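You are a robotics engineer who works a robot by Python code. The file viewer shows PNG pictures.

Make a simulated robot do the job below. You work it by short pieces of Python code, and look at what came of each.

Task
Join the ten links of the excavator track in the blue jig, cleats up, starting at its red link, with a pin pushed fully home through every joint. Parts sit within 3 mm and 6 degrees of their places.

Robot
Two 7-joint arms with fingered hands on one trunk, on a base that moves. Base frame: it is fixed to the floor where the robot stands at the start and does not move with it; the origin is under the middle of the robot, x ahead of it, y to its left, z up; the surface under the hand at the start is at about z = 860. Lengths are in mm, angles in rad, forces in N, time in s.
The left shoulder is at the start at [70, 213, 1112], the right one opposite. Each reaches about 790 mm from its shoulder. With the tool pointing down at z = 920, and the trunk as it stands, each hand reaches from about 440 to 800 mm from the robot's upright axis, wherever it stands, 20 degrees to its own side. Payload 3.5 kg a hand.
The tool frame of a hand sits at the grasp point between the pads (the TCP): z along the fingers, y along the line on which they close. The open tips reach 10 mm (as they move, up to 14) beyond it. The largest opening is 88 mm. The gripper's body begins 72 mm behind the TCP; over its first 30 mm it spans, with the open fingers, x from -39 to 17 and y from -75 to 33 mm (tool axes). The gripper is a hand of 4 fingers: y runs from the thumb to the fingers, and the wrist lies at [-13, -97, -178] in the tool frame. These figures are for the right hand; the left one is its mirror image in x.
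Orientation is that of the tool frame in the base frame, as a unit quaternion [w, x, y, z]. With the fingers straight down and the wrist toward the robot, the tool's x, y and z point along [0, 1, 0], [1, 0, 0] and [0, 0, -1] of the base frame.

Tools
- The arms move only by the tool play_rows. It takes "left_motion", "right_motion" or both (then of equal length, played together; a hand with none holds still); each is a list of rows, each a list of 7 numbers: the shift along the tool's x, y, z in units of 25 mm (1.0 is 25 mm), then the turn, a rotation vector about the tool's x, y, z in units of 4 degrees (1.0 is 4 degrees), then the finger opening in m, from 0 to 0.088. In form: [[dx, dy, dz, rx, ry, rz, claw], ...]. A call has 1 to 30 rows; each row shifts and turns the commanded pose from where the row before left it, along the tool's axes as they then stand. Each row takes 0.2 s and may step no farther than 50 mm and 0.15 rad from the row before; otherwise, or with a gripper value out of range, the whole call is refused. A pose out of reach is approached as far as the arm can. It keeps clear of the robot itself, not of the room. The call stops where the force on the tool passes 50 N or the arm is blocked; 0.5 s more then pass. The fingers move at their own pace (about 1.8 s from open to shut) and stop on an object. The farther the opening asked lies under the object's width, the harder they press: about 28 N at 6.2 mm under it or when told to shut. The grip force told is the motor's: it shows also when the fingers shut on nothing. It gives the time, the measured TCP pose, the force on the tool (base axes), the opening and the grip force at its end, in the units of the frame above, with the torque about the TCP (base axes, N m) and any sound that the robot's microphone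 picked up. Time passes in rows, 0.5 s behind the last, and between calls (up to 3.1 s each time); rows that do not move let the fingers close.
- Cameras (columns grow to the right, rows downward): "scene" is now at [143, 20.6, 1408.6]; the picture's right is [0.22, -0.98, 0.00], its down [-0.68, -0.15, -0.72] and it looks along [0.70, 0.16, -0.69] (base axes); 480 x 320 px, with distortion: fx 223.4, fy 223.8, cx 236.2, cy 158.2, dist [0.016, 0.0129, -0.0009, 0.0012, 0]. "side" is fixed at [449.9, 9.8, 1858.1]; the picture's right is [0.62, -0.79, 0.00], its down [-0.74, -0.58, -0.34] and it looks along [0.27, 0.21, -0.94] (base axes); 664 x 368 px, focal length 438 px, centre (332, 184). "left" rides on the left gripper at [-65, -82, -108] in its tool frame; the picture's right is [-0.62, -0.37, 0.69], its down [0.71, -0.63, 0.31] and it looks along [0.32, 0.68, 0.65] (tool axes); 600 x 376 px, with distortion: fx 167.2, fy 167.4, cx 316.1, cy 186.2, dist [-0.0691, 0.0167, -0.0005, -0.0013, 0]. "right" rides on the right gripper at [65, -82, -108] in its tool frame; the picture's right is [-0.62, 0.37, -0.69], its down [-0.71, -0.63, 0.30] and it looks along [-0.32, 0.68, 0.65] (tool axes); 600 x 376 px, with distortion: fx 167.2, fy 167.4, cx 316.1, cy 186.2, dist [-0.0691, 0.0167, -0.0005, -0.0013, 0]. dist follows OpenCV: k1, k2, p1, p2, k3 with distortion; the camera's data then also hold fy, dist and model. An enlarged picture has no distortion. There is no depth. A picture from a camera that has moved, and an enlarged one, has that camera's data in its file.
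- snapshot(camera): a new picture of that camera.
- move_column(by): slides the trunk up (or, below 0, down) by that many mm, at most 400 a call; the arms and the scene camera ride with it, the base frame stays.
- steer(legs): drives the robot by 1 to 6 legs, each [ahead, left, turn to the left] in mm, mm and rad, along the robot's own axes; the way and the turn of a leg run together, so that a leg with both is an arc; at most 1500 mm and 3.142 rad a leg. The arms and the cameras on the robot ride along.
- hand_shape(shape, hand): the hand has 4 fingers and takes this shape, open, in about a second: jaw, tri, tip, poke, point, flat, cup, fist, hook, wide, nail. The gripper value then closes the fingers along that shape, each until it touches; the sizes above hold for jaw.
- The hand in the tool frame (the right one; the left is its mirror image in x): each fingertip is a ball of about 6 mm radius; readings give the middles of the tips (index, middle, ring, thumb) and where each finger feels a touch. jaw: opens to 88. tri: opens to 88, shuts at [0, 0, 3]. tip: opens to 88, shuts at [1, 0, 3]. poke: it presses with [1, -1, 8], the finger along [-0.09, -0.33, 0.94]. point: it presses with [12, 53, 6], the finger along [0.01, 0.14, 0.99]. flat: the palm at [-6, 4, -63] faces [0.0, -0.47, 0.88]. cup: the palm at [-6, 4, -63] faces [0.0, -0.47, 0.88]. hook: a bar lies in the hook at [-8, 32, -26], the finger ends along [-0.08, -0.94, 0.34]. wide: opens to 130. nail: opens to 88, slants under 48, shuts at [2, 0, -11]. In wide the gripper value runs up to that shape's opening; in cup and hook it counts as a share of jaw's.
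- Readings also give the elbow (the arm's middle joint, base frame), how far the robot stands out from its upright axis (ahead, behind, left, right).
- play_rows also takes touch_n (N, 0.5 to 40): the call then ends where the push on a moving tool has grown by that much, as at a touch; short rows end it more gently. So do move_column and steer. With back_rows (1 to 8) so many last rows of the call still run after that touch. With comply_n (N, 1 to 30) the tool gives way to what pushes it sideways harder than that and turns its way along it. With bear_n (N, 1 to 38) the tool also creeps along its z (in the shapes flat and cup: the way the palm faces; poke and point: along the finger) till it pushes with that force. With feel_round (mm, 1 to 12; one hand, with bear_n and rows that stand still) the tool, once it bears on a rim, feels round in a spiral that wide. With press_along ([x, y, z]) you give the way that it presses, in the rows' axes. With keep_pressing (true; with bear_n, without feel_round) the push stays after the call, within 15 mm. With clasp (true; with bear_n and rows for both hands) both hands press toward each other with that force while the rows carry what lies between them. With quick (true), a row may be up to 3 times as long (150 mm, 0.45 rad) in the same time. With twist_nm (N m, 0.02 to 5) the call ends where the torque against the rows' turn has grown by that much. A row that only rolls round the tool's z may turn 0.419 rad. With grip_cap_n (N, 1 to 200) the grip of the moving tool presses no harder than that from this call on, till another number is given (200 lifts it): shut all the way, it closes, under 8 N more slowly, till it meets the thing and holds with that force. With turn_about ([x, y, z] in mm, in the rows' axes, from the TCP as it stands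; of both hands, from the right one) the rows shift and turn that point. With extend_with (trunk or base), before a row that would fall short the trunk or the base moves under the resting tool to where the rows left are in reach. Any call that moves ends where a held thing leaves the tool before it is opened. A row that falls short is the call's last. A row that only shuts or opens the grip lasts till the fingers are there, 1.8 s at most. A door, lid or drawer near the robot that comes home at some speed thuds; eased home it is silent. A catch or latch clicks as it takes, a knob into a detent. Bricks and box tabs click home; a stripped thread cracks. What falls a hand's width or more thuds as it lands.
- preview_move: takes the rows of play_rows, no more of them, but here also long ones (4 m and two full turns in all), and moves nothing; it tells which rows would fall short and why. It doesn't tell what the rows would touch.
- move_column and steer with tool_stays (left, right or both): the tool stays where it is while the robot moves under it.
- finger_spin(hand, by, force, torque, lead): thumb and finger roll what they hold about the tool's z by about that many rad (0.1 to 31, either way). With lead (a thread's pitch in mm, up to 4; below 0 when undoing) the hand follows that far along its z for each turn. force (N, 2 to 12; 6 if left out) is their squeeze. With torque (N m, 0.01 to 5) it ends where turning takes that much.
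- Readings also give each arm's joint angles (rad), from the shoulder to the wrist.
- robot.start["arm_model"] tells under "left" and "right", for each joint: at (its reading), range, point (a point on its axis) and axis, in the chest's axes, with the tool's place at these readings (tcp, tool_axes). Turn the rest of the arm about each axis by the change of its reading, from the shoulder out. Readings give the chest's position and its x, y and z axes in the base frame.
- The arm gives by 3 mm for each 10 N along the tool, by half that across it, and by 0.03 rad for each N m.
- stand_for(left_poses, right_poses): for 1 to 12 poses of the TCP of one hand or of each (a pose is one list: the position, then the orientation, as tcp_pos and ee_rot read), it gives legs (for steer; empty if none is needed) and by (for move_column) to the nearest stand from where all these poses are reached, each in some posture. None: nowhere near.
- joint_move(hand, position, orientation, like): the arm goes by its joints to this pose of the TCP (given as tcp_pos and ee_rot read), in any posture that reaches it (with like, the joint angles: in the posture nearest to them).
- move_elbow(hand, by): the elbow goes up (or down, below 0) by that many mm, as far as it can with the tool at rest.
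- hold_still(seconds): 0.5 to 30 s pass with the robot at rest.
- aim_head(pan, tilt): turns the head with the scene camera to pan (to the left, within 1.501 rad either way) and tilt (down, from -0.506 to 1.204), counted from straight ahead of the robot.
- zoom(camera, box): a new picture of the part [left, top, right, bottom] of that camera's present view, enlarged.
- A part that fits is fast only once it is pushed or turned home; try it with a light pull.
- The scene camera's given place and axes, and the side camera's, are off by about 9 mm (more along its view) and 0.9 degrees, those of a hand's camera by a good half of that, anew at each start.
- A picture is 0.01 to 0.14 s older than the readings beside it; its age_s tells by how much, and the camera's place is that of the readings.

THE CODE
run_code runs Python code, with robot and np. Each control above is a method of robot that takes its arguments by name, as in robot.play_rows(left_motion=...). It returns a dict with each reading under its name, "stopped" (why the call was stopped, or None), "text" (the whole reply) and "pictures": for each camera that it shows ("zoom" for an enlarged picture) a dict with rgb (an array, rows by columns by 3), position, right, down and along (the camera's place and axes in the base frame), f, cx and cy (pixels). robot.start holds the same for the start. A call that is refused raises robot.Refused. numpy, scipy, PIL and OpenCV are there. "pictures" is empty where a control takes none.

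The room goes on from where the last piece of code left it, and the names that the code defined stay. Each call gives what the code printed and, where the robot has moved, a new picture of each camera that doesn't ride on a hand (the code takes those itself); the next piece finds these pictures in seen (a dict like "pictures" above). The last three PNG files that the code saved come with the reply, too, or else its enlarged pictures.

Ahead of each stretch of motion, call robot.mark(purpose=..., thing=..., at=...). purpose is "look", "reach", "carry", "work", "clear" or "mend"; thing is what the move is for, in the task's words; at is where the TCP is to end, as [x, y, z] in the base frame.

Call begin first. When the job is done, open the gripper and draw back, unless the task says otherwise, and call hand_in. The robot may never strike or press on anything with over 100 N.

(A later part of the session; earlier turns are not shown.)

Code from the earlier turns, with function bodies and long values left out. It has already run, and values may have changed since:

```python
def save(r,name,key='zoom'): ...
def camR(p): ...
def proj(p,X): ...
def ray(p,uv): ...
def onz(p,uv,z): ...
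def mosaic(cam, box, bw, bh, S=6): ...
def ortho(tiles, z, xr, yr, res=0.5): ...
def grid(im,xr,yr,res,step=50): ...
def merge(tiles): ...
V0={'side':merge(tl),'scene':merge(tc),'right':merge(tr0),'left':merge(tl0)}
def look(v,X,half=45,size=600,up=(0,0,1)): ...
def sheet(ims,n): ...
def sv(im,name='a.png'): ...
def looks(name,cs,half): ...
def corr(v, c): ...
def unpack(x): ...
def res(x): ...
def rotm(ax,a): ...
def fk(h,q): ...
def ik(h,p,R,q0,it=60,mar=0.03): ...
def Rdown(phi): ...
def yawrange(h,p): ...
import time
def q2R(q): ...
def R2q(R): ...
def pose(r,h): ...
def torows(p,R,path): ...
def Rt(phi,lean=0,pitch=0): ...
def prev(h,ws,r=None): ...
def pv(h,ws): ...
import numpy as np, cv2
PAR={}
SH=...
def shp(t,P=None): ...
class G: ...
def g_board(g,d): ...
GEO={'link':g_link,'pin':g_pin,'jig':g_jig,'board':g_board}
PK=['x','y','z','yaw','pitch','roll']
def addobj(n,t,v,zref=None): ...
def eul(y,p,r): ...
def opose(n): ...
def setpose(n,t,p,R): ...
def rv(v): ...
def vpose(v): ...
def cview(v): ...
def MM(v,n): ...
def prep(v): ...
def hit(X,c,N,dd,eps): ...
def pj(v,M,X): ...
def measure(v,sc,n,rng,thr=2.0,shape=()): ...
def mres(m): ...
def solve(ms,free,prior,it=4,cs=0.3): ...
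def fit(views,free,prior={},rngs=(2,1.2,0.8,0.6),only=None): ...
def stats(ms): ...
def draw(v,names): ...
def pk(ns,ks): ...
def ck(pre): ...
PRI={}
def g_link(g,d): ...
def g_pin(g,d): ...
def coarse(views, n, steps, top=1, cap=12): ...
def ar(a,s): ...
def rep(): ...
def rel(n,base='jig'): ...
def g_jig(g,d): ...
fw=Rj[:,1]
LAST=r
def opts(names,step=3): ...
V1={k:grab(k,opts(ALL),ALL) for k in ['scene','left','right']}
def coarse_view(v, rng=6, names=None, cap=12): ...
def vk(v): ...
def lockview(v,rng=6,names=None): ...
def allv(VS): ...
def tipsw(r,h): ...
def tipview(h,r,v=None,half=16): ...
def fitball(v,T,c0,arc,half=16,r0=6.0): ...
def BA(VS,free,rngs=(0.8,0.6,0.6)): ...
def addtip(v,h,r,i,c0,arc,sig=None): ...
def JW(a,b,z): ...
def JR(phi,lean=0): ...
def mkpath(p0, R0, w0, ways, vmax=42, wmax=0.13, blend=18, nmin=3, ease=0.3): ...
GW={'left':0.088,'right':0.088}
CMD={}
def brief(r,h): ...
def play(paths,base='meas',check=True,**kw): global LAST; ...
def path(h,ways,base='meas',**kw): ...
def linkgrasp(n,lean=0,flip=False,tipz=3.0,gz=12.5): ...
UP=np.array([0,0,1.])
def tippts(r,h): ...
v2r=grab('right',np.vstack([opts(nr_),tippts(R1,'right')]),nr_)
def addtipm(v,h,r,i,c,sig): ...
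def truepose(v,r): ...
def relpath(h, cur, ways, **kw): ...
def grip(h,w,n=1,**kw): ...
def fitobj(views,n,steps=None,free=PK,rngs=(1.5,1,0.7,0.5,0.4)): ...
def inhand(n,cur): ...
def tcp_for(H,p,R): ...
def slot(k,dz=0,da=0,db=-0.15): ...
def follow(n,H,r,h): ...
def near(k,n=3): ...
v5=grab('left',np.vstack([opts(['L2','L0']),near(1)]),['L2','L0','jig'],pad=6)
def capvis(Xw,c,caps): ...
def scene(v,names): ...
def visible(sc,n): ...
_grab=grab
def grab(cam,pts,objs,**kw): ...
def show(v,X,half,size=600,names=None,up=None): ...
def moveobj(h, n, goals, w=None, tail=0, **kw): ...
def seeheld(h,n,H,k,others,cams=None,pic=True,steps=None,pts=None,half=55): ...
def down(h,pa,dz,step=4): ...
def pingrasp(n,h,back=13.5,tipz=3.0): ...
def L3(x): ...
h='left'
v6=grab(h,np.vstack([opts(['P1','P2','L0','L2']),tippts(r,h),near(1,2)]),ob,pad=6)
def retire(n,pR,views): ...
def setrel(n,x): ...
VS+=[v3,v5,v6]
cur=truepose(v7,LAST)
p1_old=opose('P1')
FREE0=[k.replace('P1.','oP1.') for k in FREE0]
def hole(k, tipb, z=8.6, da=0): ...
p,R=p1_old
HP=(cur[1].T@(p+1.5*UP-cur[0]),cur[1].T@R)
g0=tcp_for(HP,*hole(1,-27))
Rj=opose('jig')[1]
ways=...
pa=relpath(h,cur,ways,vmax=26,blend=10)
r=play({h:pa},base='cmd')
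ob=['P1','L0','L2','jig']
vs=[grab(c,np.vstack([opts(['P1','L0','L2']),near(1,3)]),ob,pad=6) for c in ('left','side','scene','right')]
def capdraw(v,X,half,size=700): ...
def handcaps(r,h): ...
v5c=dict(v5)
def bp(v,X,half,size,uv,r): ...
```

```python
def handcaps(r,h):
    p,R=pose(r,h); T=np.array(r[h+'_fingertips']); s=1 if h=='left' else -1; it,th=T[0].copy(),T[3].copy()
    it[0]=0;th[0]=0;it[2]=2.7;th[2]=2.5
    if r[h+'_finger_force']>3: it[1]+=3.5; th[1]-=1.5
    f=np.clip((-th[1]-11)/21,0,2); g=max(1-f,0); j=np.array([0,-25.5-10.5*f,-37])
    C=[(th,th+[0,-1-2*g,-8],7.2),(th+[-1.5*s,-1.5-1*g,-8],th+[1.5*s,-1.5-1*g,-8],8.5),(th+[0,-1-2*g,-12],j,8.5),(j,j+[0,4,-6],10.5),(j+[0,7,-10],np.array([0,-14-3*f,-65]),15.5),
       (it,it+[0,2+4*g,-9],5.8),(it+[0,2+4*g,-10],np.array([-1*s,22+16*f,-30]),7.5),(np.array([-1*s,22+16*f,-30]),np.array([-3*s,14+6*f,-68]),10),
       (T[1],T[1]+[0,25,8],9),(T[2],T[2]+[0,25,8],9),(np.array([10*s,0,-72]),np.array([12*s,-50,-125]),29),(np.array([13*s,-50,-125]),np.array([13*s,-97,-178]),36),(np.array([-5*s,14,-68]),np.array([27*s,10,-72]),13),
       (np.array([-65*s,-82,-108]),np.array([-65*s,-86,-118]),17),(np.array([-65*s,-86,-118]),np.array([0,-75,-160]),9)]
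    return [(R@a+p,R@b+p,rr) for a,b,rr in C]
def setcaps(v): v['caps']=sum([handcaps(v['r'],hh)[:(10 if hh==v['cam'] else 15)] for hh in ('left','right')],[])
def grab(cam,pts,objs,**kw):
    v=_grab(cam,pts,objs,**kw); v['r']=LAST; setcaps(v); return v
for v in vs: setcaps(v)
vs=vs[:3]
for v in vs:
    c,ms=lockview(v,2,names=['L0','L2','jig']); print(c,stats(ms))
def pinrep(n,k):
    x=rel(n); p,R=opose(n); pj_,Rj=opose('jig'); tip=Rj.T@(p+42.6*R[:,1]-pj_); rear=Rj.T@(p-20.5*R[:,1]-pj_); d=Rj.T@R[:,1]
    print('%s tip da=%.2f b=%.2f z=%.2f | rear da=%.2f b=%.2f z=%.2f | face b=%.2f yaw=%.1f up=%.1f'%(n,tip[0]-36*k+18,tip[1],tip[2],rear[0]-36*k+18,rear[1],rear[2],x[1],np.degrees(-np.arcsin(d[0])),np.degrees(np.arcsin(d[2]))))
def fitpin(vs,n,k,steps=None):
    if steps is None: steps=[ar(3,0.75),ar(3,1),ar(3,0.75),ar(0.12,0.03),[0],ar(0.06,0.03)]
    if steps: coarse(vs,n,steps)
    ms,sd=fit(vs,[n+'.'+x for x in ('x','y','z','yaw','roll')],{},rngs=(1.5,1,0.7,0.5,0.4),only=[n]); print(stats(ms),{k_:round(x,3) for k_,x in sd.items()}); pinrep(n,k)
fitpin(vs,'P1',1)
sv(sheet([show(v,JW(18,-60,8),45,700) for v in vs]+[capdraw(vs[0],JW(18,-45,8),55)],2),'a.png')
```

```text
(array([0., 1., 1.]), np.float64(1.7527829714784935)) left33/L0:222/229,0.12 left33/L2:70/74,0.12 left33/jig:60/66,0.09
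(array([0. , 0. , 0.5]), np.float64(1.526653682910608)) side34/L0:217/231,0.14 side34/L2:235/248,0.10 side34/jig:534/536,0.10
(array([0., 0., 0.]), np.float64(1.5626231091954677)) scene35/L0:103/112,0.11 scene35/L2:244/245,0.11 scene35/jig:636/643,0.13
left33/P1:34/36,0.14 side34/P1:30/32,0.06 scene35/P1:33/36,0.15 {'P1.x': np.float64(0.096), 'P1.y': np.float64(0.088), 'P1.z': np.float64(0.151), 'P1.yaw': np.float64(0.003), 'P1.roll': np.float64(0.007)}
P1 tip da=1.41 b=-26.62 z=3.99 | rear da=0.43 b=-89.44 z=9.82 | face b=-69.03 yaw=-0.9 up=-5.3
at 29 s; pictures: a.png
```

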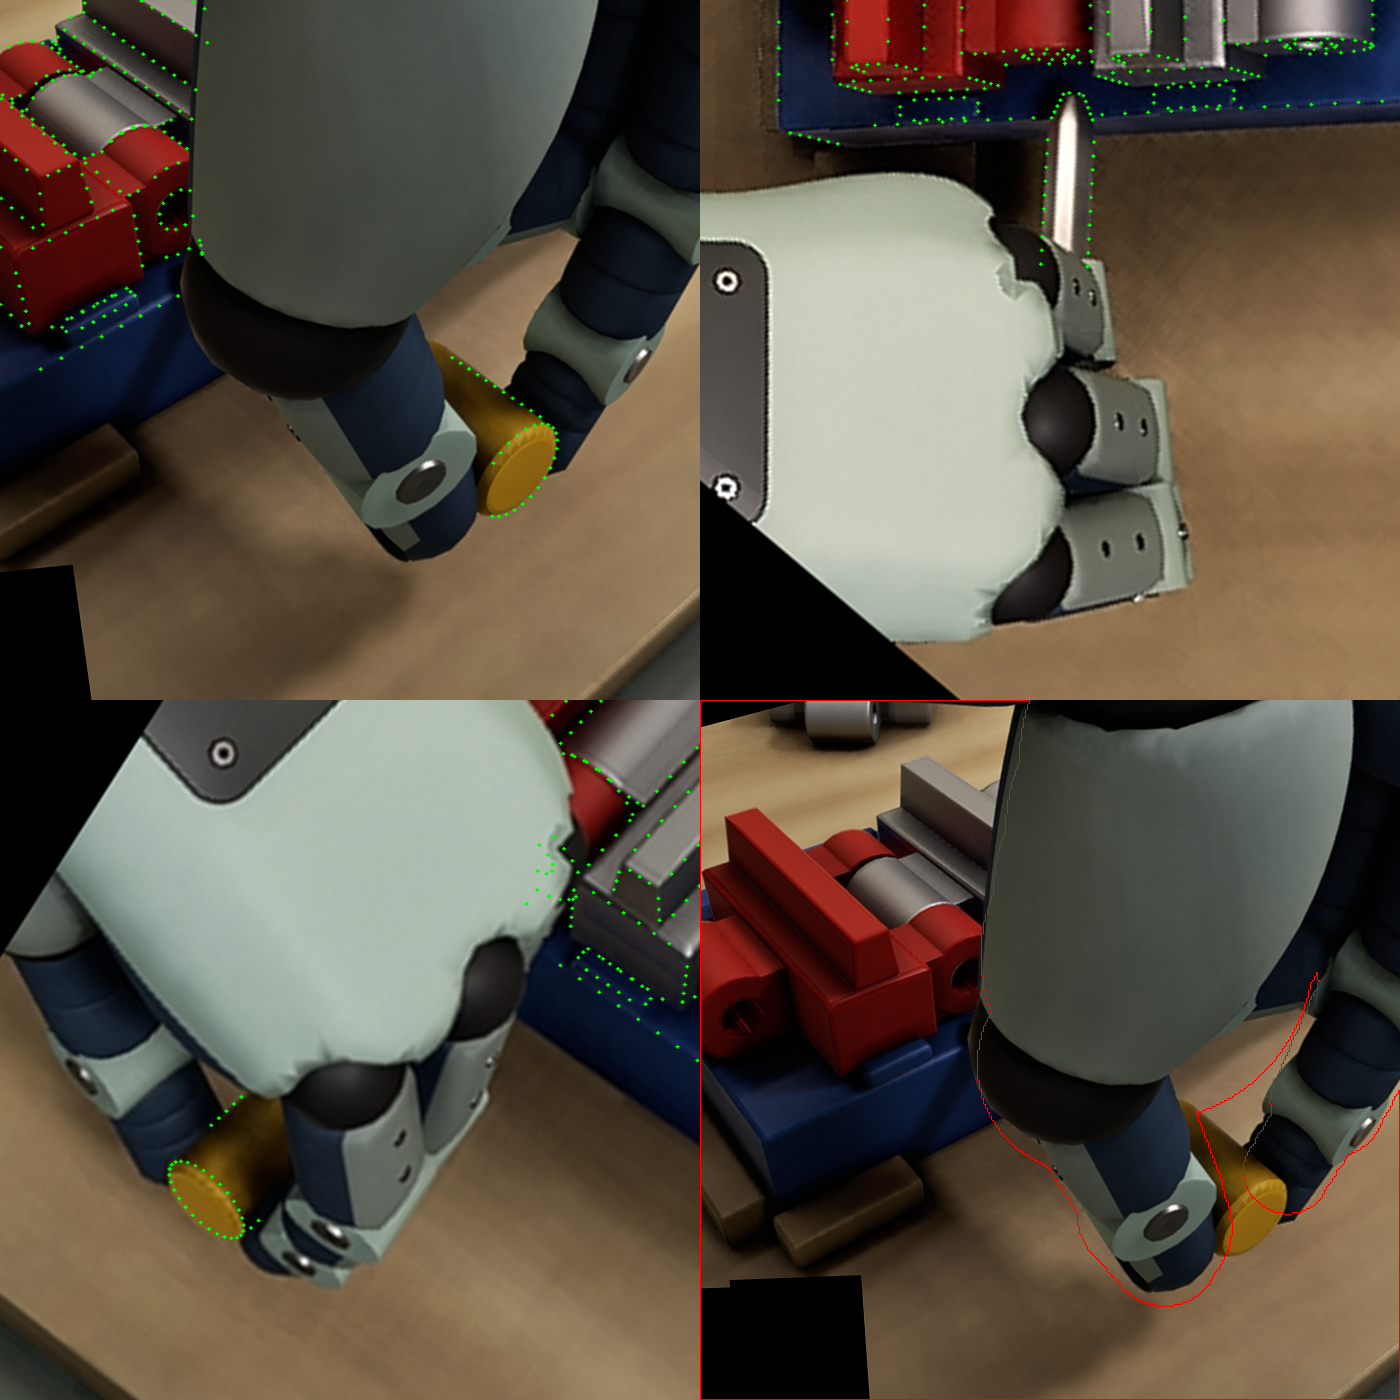

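```python
def pinmove(h,n,goals,**kw):
    # the pin's spin about its own axis does not matter: take the least turn
    p,R=opose(n); gs=[]
    for gp,gR in goals:
        ax=np.cross(R[:,1],gR[:,1]); gs.append((gp,rv(ax/max(np.linalg.norm(ax),1e-9)*np.arcsin(min(np.linalg.norm(ax),1)))@R))
    return moveobj(h,n,gs,**kw)
pa,HP=pinmove(h,'P1',[hole(1,-26)],vmax=5,nmin=3)
pr=mkpath(*CMD['right'],GW['right'],[(JW(400,20,70),JR(90),0.062)],vmax=35)
robot.mark(purpose='carry',thing='pin',at=L3(pa[-1][0]))
r=play({h:pa,'right':pr},base='cmd')
def seepin(h,n,H,k,others,cams=None,steps=None,pic=True):
    follow(n,H,LAST,h); ob=[n,'jig']+others; o='right' if h=='left' else 'left'; vs=[]
    for c in cams or [h,'side','scene',o]:
        pts=np.vstack([opts([n]+others[-3:]),near(k,1 if c==h else 3)])
        v=grab(c,pts,ob,pad=6); cc,ms=lockview(v,3,names=['jig']+others); vs.append(v)
    fitpin(vs,n,k,steps)
    if pic: sv(sheet([show(v,opose(n)[0]+12*opose(n)[1][:,1],45,600) for v in vs],2),'a.png')
    return vs
vs=seepin(h,'P1',HP,1,['L0','L2'])
```

```text
left t=31.2 stop=None tcp(jig)=[ 19.  -83.9   9.6] F(jig)=[ 0.9 -0.4 -0.8] T=[-0.01 -0.    0.02] w=7.2 grip=19.9 tips=[[-1.0, 7.4, 3.3], [-0.3, -10.5, 1.8]] err=[-0.4 -1.8 -0.1] [-0.19  0.13  0.03]
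right t=31.2 stop=None tcp(jig)=[401.   19.7  72.1] F(jig)=[0.2 0.3 0. ] T=[-0.01 -0.02  0.01] w=63.1 grip=0.1 tips=[[0.4, 37.8, 3.8], [-0.2, -38.1, 2.3]] err=[ 1.  -0.3  2.1] [-0.13  0.22  0.17]
   >> ['left_touch: [[-1.3, 6.5, 1.7], -, -, [-0.5, -5.6, 0.8]]', "left joints allow a turn about the tool's z of: [1.745, -0.175]", "right joints allow a turn about the tool's z of: [5.411, -1.92]"]
left37/P1:40/40,0.20 side38/P1:28/36,0.25 scene39/P1:35/37,0.13 right40/P1:76/93,0.28 {'P1.x': np.float64(0.078), 'P1.y': np.float64(0.084), 'P1.z': np.float64(0.083), 'P1.yaw': np.float64(0.003), 'P1.roll': np.float64(0.004)}
P1 tip da=-1.29 b=-26.71 z=11.28 | rear da=0.28 b=-89.76 z=9.41 | face b=-69.28 yaw=1.4 up=1.7
at 31 s; pictures: scene, side, a.png
```

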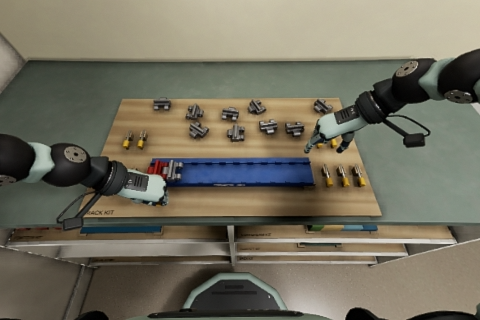

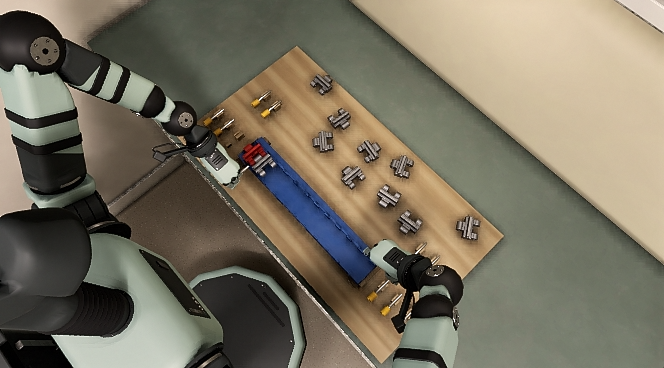

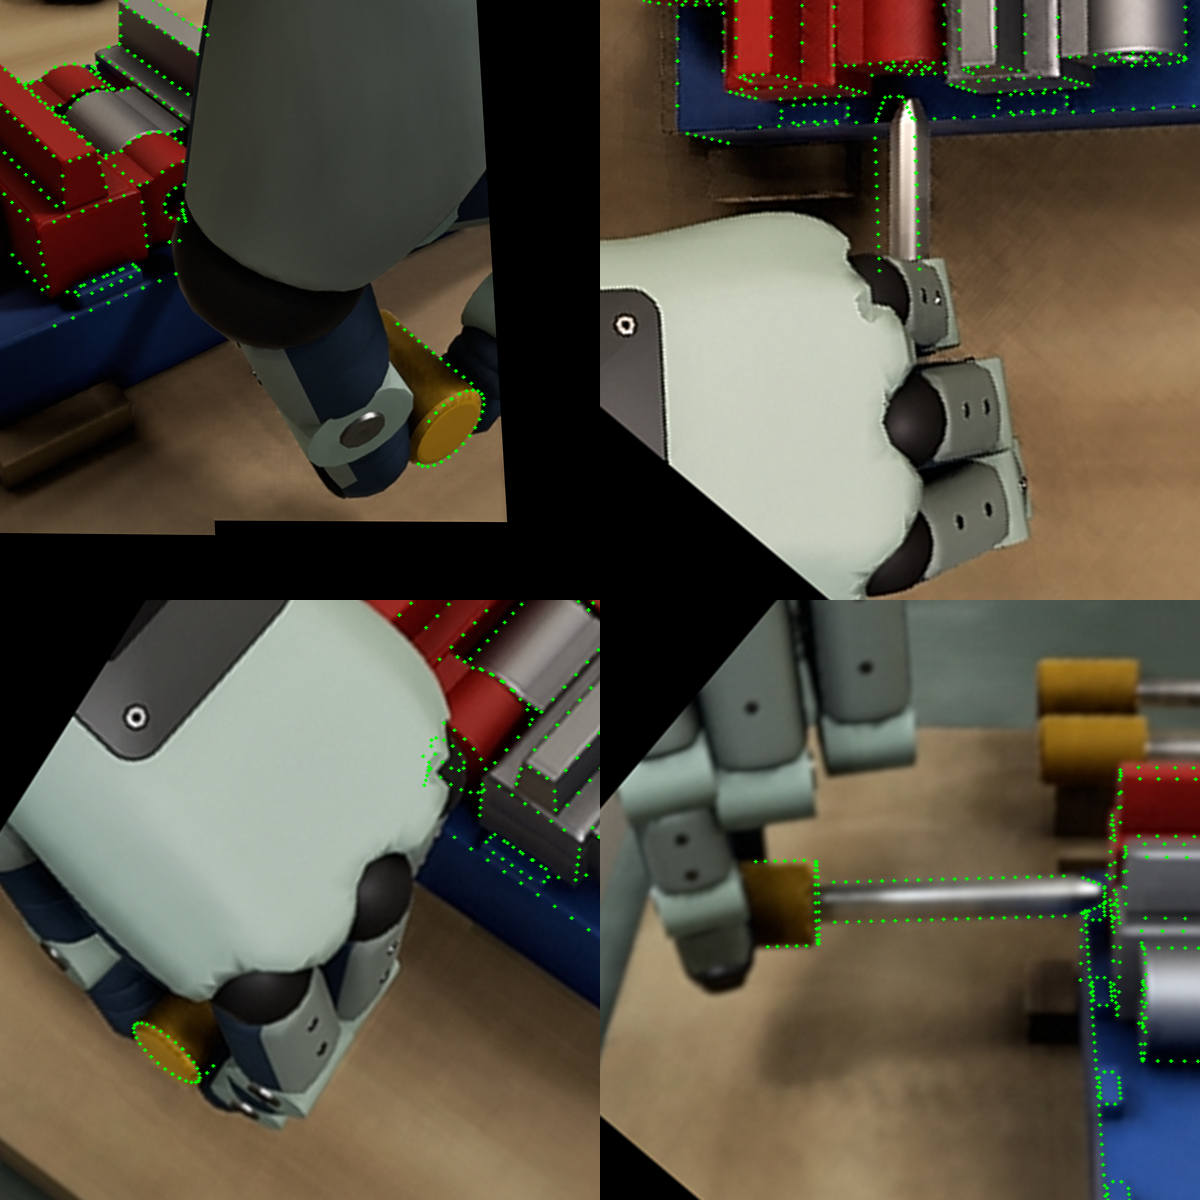

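```python
def fitpin(vs,n,k,steps=None):
    if steps is None: steps=[ar(3,0.75),ar(3,1),ar(3,0.75),ar(0.12,0.03),[0],ar(0.06,0.03)]
    if steps:
        coarse(vs,n,steps,cap=4); coarse(vs,n,[ar(0.9,0.3),ar(0.5,0.5),ar(0.9,0.3),ar(0.03,0.01),[0],ar(0.05,0.01)],cap=4)
    ms,sd=fit(vs,[n+'.'+x for x in ('x','y','z','yaw','roll')],{},rngs=(0.7,0.6,0.5,0.4),only=[n]); print(stats(ms)); pinrep(n,k)
fitpin(vs,'P1',1)
n='P1'; sv(sheet([show(v,opose(n)[0]+(30 if v['cam'] in('side','right') else -10)*opose(n)[1][:,1],28,600) for v in vs],2),'a.png')
```

```text
left37/P1:29/33,0.20 side38/P1:33/38,0.11 scene39/P1:33/40,0.29 right40/P1:68/87,0.23
P1 tip da=2.02 b=-26.81 z=12.53 | rear da=-0.06 b=-89.78 z=8.94 | face b=-69.32 yaw=-1.9 up=3.3
at 31 s; pictures: a.png
```

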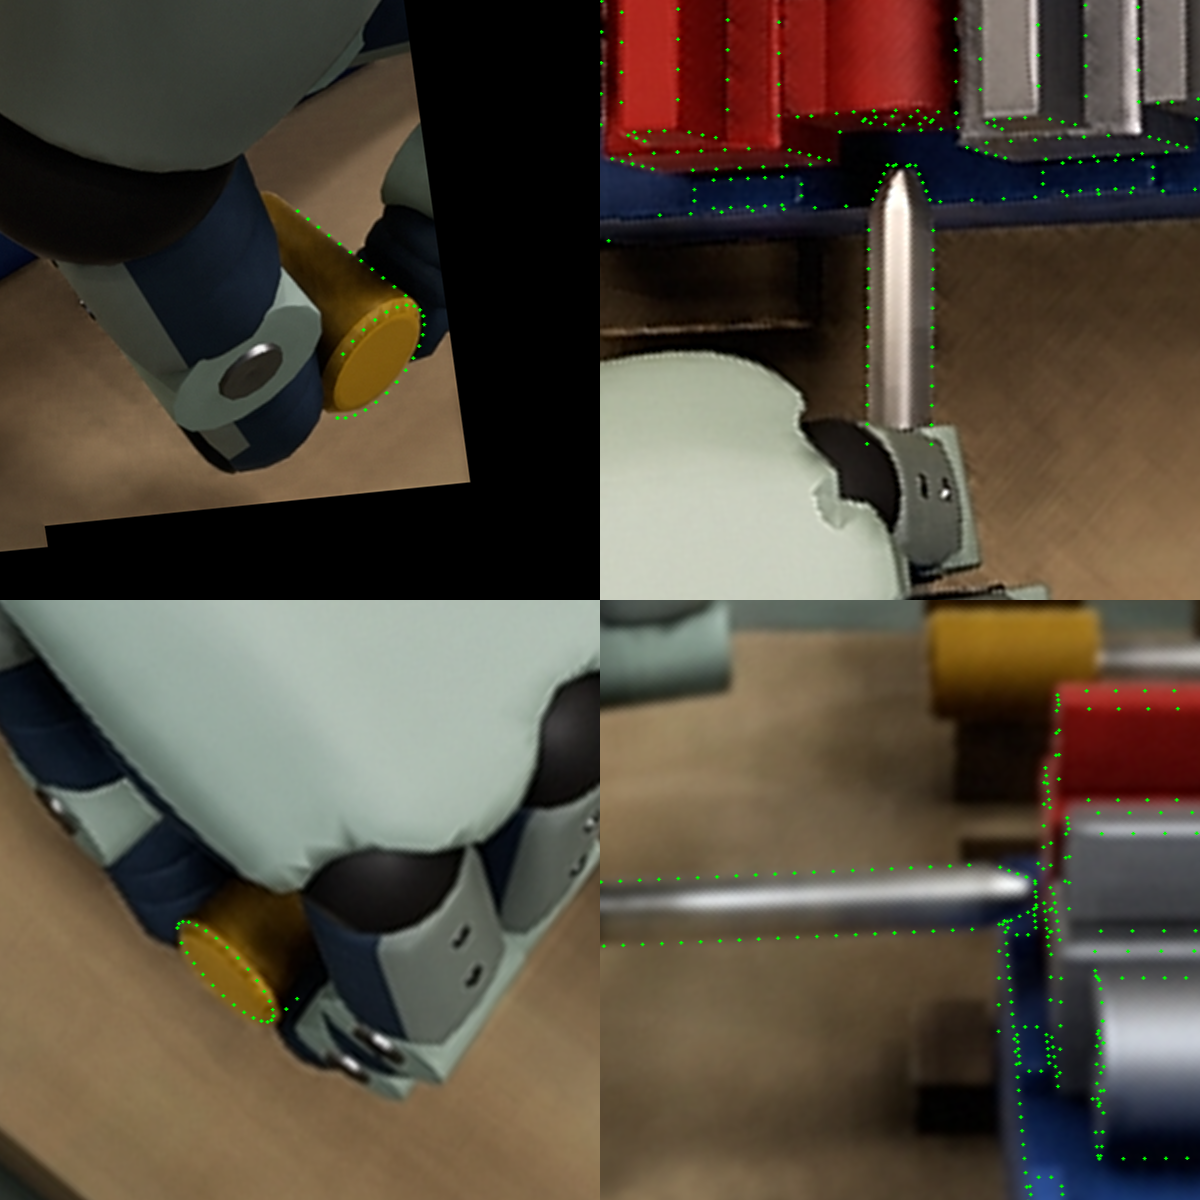

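```python
def g_pin(g,d):
    hr,hl,sr,sl=d['hr'],d['hl'],d['sr'],d['sl']; a=np.arctan2(g.cam[2],g.cam[0])
    g.cyl(0,0,-hl+1.2,-1.2,hr,hr,12)
    if g.cam[1]<-hl: g.circ(0,-hl+.35,0,d['rb'],16,a+np.pi/2+.1,a+1.5*np.pi-.1); g.circ(0,-hl,0,d['ra'],10,a-1.2,a+1.2)
    else: g.circ(0,-hl+.35,0,d['rb'],14,a-np.pi/2+.1,a+np.pi/2-.1)
    if g.cam[1]>0: g.circ(0,-.35,0,d['rb'],16,a+np.pi/2+.1,a+1.5*np.pi-.1); g.circ(0,0,0,d['ra'],10,a-1.2,a+1.2)
    else: g.circ(0,-.35,0,d['rb'],14,a-np.pi/2+.1,a+np.pi/2-.1)
    g.cyl(0,0,0,sl,sr,sr,20); g.cyl(0,0,sl,sl+d['tl'],sr,d['tr'],4); g.circ(0,sl+d['tl'],0,d['tr'],6)
GEO['pin']=g_pin; SH['pin'].update(ra=5.6,rb=6.1); PAR['pin:ra']=5.6; PAR['pin:rb']=6.1; PRI['pin:ra']=(5.6,.5); PRI['pin:rb']=(6.1,.5); PRI['pin:hl']=(20.5,.5)
PN=['oP1']+['P%d'%i for i in range(2,11)]
PRI['pin:sr']=(3,.2)
ms,sd=fit([v6,v2r,V1['left'],V1['scene'],V0['side']],['pin:'+k for k in SH['pin'] if k!='sr']+pk(PN,['x','y'])+['pz'],PRI,rngs=(0.7,0.6,0.5),only=PN)
rep(); print([np.round(rel(n)[:3],2) for n in PN])
fitpin(vs,'P1',1)
n='P1'; sv(sheet([show(v,opose(n)[0]+(30 if v['cam'] in('side','right') else -10)*opose(n)[1][:,1],28,600) for v in vs]+[show(v6,opose('P2')[0]-5*fw,20,600),show(v2r,opose('P8')[0]+12*fw,35,600)],3),'a.png')
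```

```text
{'bl': 9.18, 'bw': 24.95, 'bh': 15.65, 'cb': 3.91, 'ct': 2.9, 'cw': 24.03, 'ch': 24.5, 'hp': 18.0, 'kr': 7.88, 'kz': 8.0, 'sw': 9.62, 'oi': 10.39, 'oo': 22.02, 'hr': 3.3, 'nh': 6.34, 'b0': 1.62}
{'hr': 6.48, 'hl': 20.4, 'sr': 3.0, 'sl': 38.65, 'tl': 4.03, 'tr': 1.31, 'ra': 5.53, 'rb': 5.87}
{'a0': -24.79, 'a1': 389.75, 'bn': -28.83, 'bf': 44.8, 'h': 22.0, 'p': 36.0, 'rb0': 25.43, 'rb1': 30.6, 'rh': 5.37, 'fb0': 22.94, 'fl': 7.85, 'fh': 12.88, 'nb1': -26.14, 'nl': 5.58, 'nh': 3.28, 'fo': 18.0, 'no': 0.0}
{'pz': 16.58, 'bz': 868.32, 'jig.z': 21.53, 'L0.z': 22.24}
[array([-70.17, -14.79,  -4.95]), array([-110.13,  -14.78,   -4.95]), array([-150.04,  -14.8 ,   -4.95]), array([-70.1 , 105.28,  -4.95]), array([-110.14,  105.27,   -4.95]), array([430.01, -14.93,  -4.95]), array([469.91, -14.9 ,  -4.95]), array([509.93, -14.86,  -4.95]), array([430.  , 105.21,  -4.95]), array([469.92, 105.16,  -4.95])]
left37/P1:25/35,0.17 side38/P1:35/38,0.09 scene39/P1:34/40,0.19 right40/P1:68/84,0.24
P1 tip da=2.19 b=-27.30 z=12.58 | rear da=-0.34 b=-90.25 z=8.99 | face b=-69.80 yaw=-2.3 up=3.3
at 31 s; pictures: a.png
```

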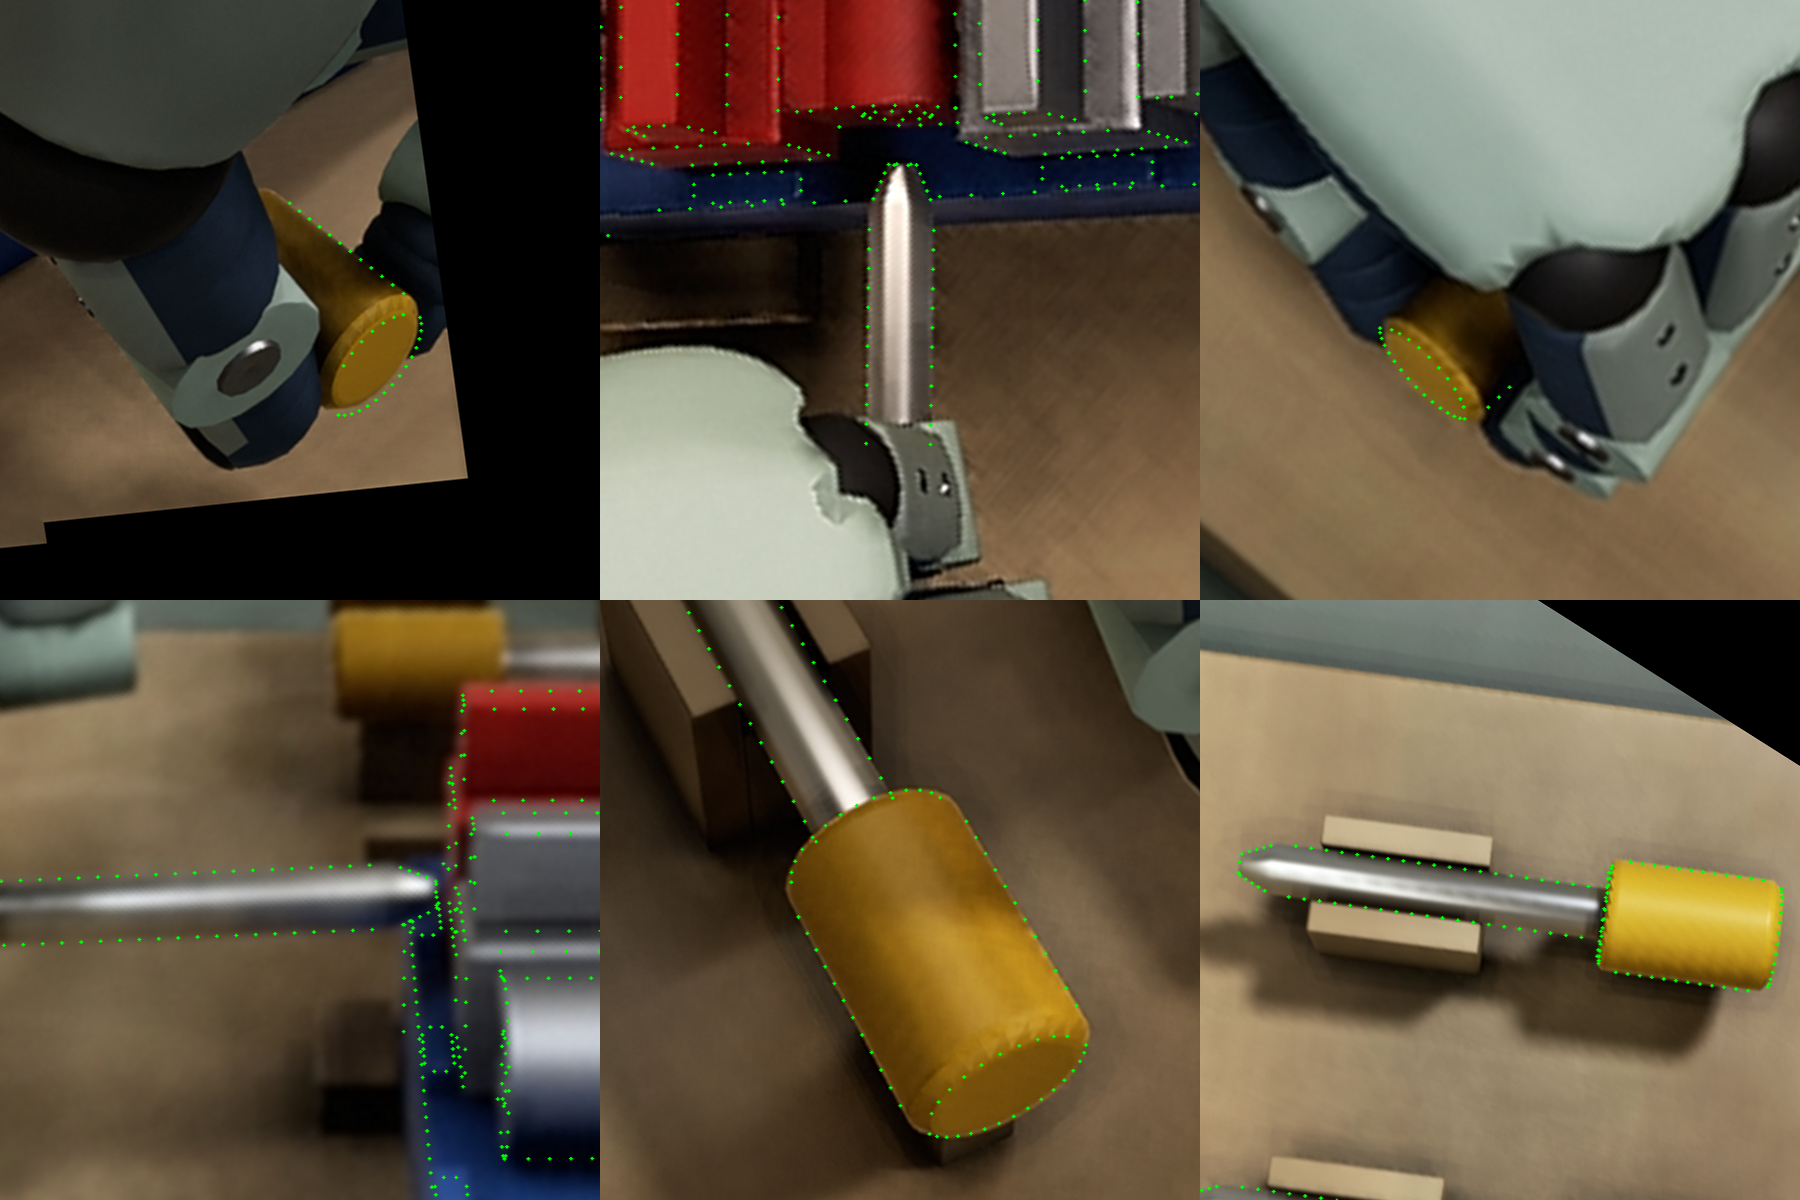

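```python
rng_=np.random.default_rng(0)
def multifit(vs,n,free,sig,tries=14,rngs=(0.8,0.6,0.5,0.4)):
    ks=[n+'.'+x for x in free]; best=None; x0={k:PAR[k] for k in [n+'.'+x for x in PK]}; out=[]
    for t in range(tries):
        PAR.update(best[1] if best else x0)
        if t:
            for k,s in zip(ks,sig): PAR[k]+=rng_.normal()*s
        ms,sd=fit(vs,ks,{},rngs=rngs,only=[n])
        sc=sum((m['w']*np.exp(-0.5*(mres(m)[0]/m['sc']/0.22)**2)).sum() for m in ms); out.append(round(sc,1))
        if best is None or sc>best[0]: best=(sc,{k:PAR[k] for k in x0},ms)
    PAR.update(best[1]); return best[2],out
def fitpin(vs,n,k,steps=None,tries=12):
    if steps is None: steps=[ar(3,0.75),ar(3,1),ar(3,0.75),ar(0.12,0.03),[0],ar(0.06,0.03)]
    if steps:
        coarse(vs,n,steps,cap=4); coarse(vs,n,[ar(0.9,0.3),ar(1,0.5),ar(0.9,0.3),ar(0.03,0.01),[0],ar(0.05,0.01)],cap=4)
    ms,out=multifit(vs,n,('x','y','z','yaw','roll'),(0.5,0.5,0.5,0.012,0.012),tries); print(stats(ms),out); pinrep(n,k)
t=time.time(); fitpin(vs,'P1',1,steps=False,tries=20); print(time.time()-t)
n='P1'; sv(sheet([show(v,opose(n)[0]+(30 if v['cam'] in('side','right') else -10)*opose(n)[1][:,1],28,600) for v in vs],2),'a.png')
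```

```text
left37/P1:30/35,0.21 side38/P1:36/38,0.10 scene39/P1:35/40,0.16 right40/P1:66/84,0.25 [np.float64(103.0), np.float64(104.2), np.float64(103.9), np.float64(82.2), np.float64(102.6), np.float64(102.8), np.float64(102.7), np.float64(102.3), np.float64(103.9), np.float64(88.9), np.float64(76.2), np.float64(102.7), np.float64(103.7), np.float64(98.1), np.float64(104.0), np.float64(102.7), np.float64(102.5), np.float64(101.3), np.float64(102.4), np.float64(103.0)]
P1 tip da=2.18 b=-27.20 z=12.58 | rear da=-0.32 b=-90.15 z=8.97 | face b=-69.70 yaw=-2.3 up=3.3
6.989742994308472
at 31 s; pictures: a.png
```

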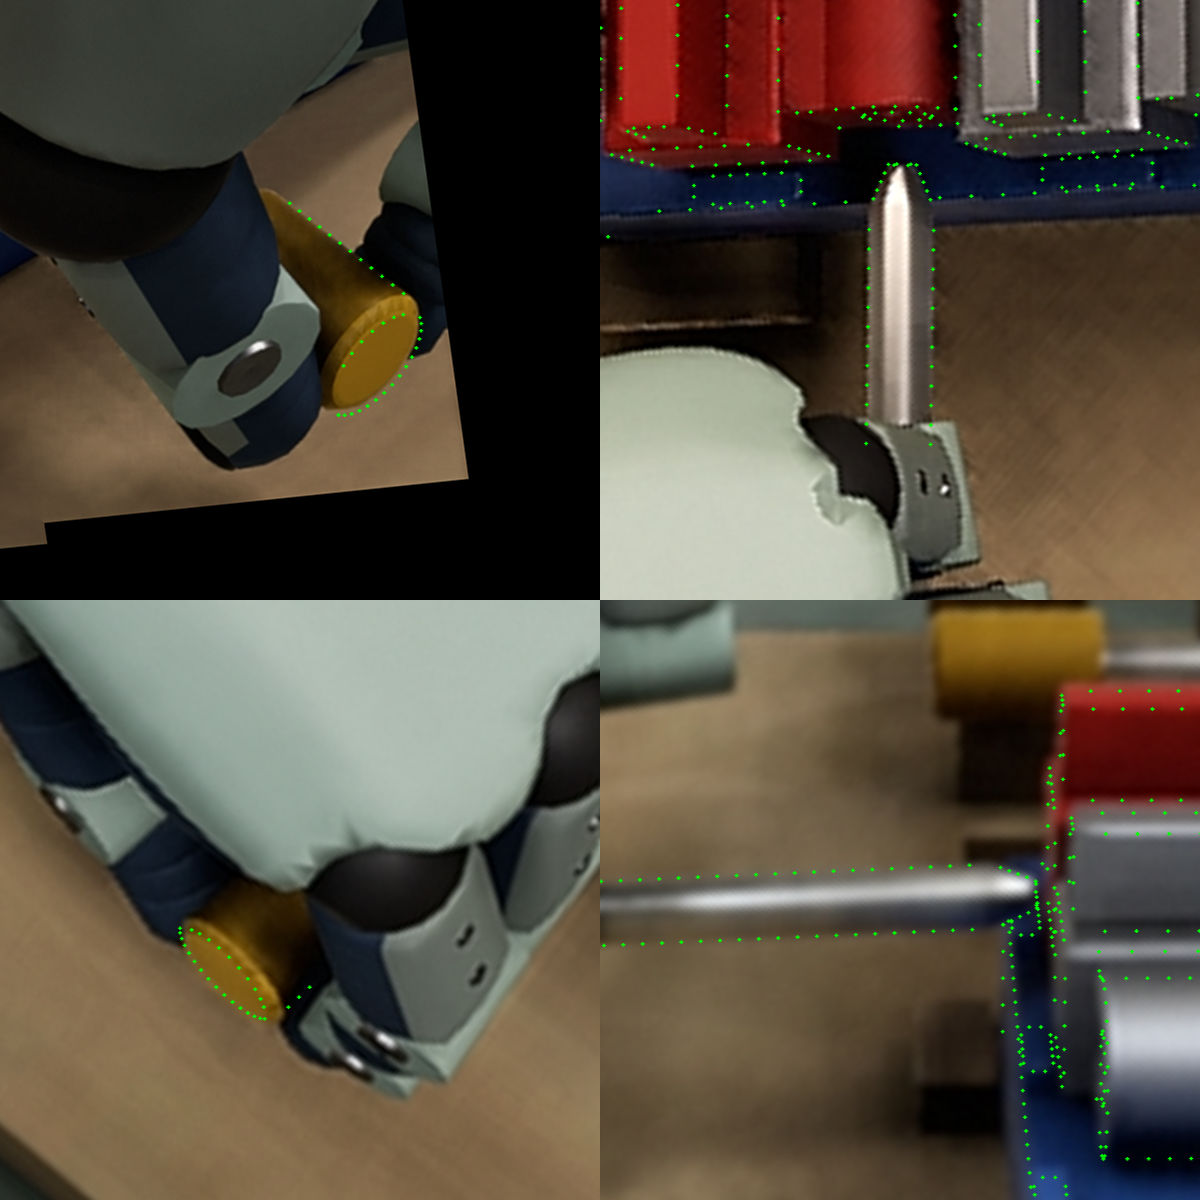

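```python
pa,HP=pinmove(h,'P1',[hole(1,-24)],vmax=5,nmin=3)
robot.mark(purpose='carry',thing='pin',at=L3(pa[-1][0]))
r=play({h:pa},base='cmd')
vs=seepin(h,'P1',HP,1,['L0','L2'],steps=[ar(1.5,0.75),ar(2,1),ar(1.5,0.75),ar(0.03,0.03),[0],ar(0.03,0.03)])
```

```text
left t=32.3 stop=None tcp(jig)=[ 19.1 -82.3   8.9] F(jig)=[-0.2  0.6 -0.1] T=[0.02 0.01 0.01] w=8.1 grip=22.7 tips=[[-1.0, 7.4, 3.3], [-3.1, -9.9, 2.1]] err=[-0.3 -3.3 -0.1] [-0.27  0.18  0.2 ]
   >> ['left_touch: [[-0.3, 6.1, 1.3], -, -, [-1.5, -7.2, 1.3]]', "left joints allow a turn about the tool's z of: [1.745, -0.349]"]
left41/P1:34/44,0.12 side42/P1:18/30,0.23 scene43/P1:27/31,0.23 right44/P1:62/75,0.27 [np.float64(71.1), np.float64(67.6), np.float64(69.9), np.float64(68.2), np.float64(71.4), np.float64(63.4), np.float64(69.6), np.float64(76.7), np.float64(74.6), np.float64(63.2), np.float64(74.6), np.float64(66.9)]
P1 tip da=-3.52 b=-25.49 z=9.67 | rear da=1.96 b=-88.35 z=9.07 | face b=-67.93 yaw=5.0 up=0.5
at 32 s; pictures: scene, side, a.png
```

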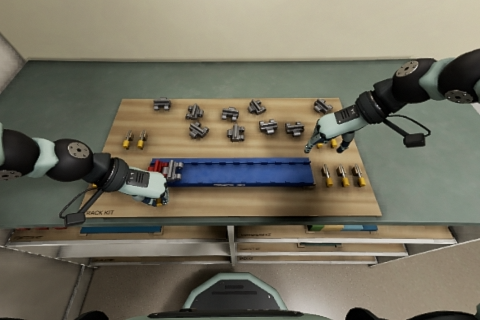

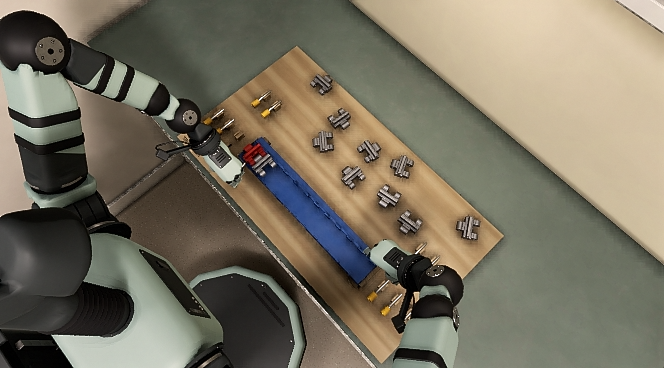

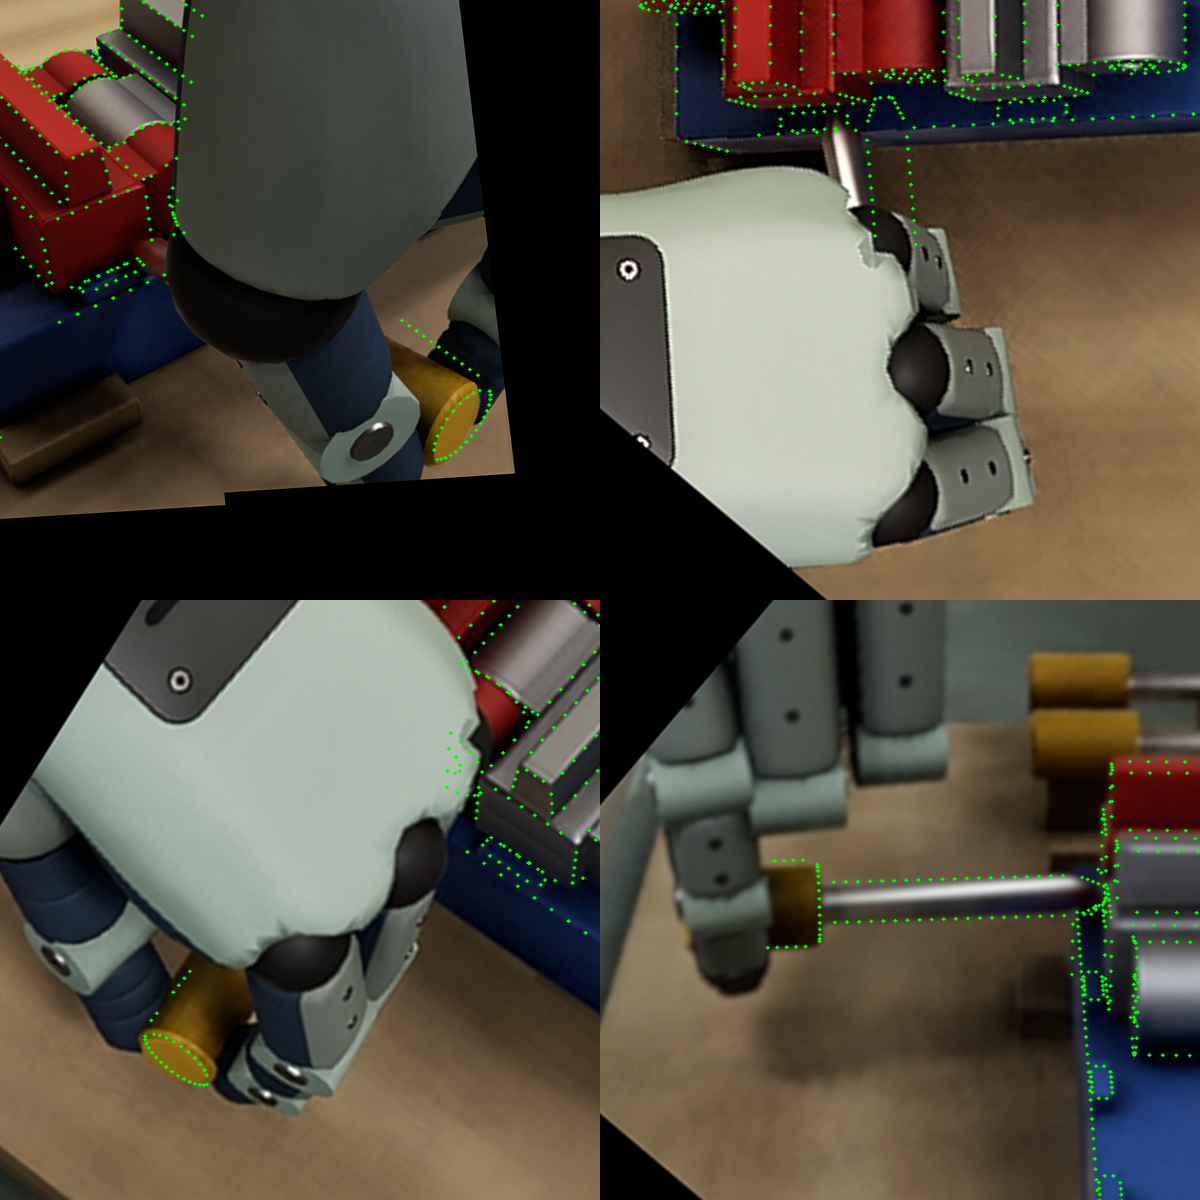

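```python
PAR['P1.yaw']+=0.14
fitpin(vs,'P1',1,steps=[ar(3,0.75),ar(3,1),ar(2.25,0.75),ar(0.06,0.03),[0],ar(0.12,0.03)])
n='P1'; sv(sheet([show(v,opose(n)[0]+(30 if v['cam'] in('side','right') else -10)*opose(n)[1][:,1],28,600) for v in vs],2),'a.png')
z=grab('left',tippts(LAST,'left'),['P1'],pad=8); sv(show(z,pose(LAST,'left')[0],35,800,names=[]),'b.png')
print(LAST['text'])
```

```text
left41/P1:45/50,0.07 side42/P1:23/26,0.18 scene43/P1:30/31,0.24 right44/P1:66/75,0.27 [np.float64(99.9), np.float64(100.4), np.float64(85.6), np.float64(100.4), np.float64(100.2), np.float64(100.3), np.float64(80.1), np.float64(100.4), np.float64(100.4), np.float64(91.8), np.float64(99.7), np.float64(100.8)]
P1 tip da=-12.66 b=-26.76 z=6.69 | rear da=1.25 b=-88.28 z=8.51 | face b=-68.29 yaw=12.7 up=-1.6
time_s: 32.3
left_tcp_pos: [588.5, 424.3, 898.8]
left_ee_rot: [-0.002, 0.999, -0.052, 0.014]
left_ft_force: [0.6, 0.1, -0.1]
left_wrist_torque: [0.01, -0.02, 0.01]
left_gripper_width: 8.1
left_finger_force: 22.7
left_shape: tip
left_fingertips: [[-1.0, 7.4, 3.3], [7.2, -2.3, -49.7], [20.8, -4.1, -55.1], [-3.1, -9.9, 2.1]]
left_touch: [[-0.3, 6.1, 1.3], -, -, [-1.5, -7.2, 1.3]]
left_joint angles: [2.655, 0.391, -0.15, 2.382, -0.379, -0.321, -1.731]
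left_elbow: [503.8, 604.1, 1334.9]
right_tcp_pos: [627.1, 30.7, 962.0]
right_ee_rot: [-0.001, 0.08, 0.997, 0.002]
right_ft_force: [0.7, -0.9, -0.4]
right_wrist_torque: [0.01, -0.01, -0.01]
right_gripper_width: 63.1
right_finger_force: 0.0
right_shape: tip
right_fingertips: [[0.4, 37.8, 3.8], [-7.9, -2.7, -38.7], [-21.3, -5.6, -46.3], [-0.2, -38.1, 2.3]]
right_joint angles: [2.606, 0.731, 0.26, 1.902, 0.166, -0.827, -1.803]
right_elbow: [374.3, -117.6, 1290.8]
left joints allow a turn about the tool's z of: [1.745, -0.349]
trunk travel left (down, up): [-675.0, 165.0]
robot x, y, heading: [233.5, 317.0, -0.165]
stands out: [494.0, 265.0, 394.0, 481.0]
chest position: [235.3, 312.5, 1112.0]
chest axes: [[0.9872, -0.1597, -0.0027], [0.1597, 0.9872, 0.0003], [0.0026, -0.0007, 1.0]]
head pan, tilt: [0.0, 1.0]
at 32 s; pictures: a.png, b.png
```

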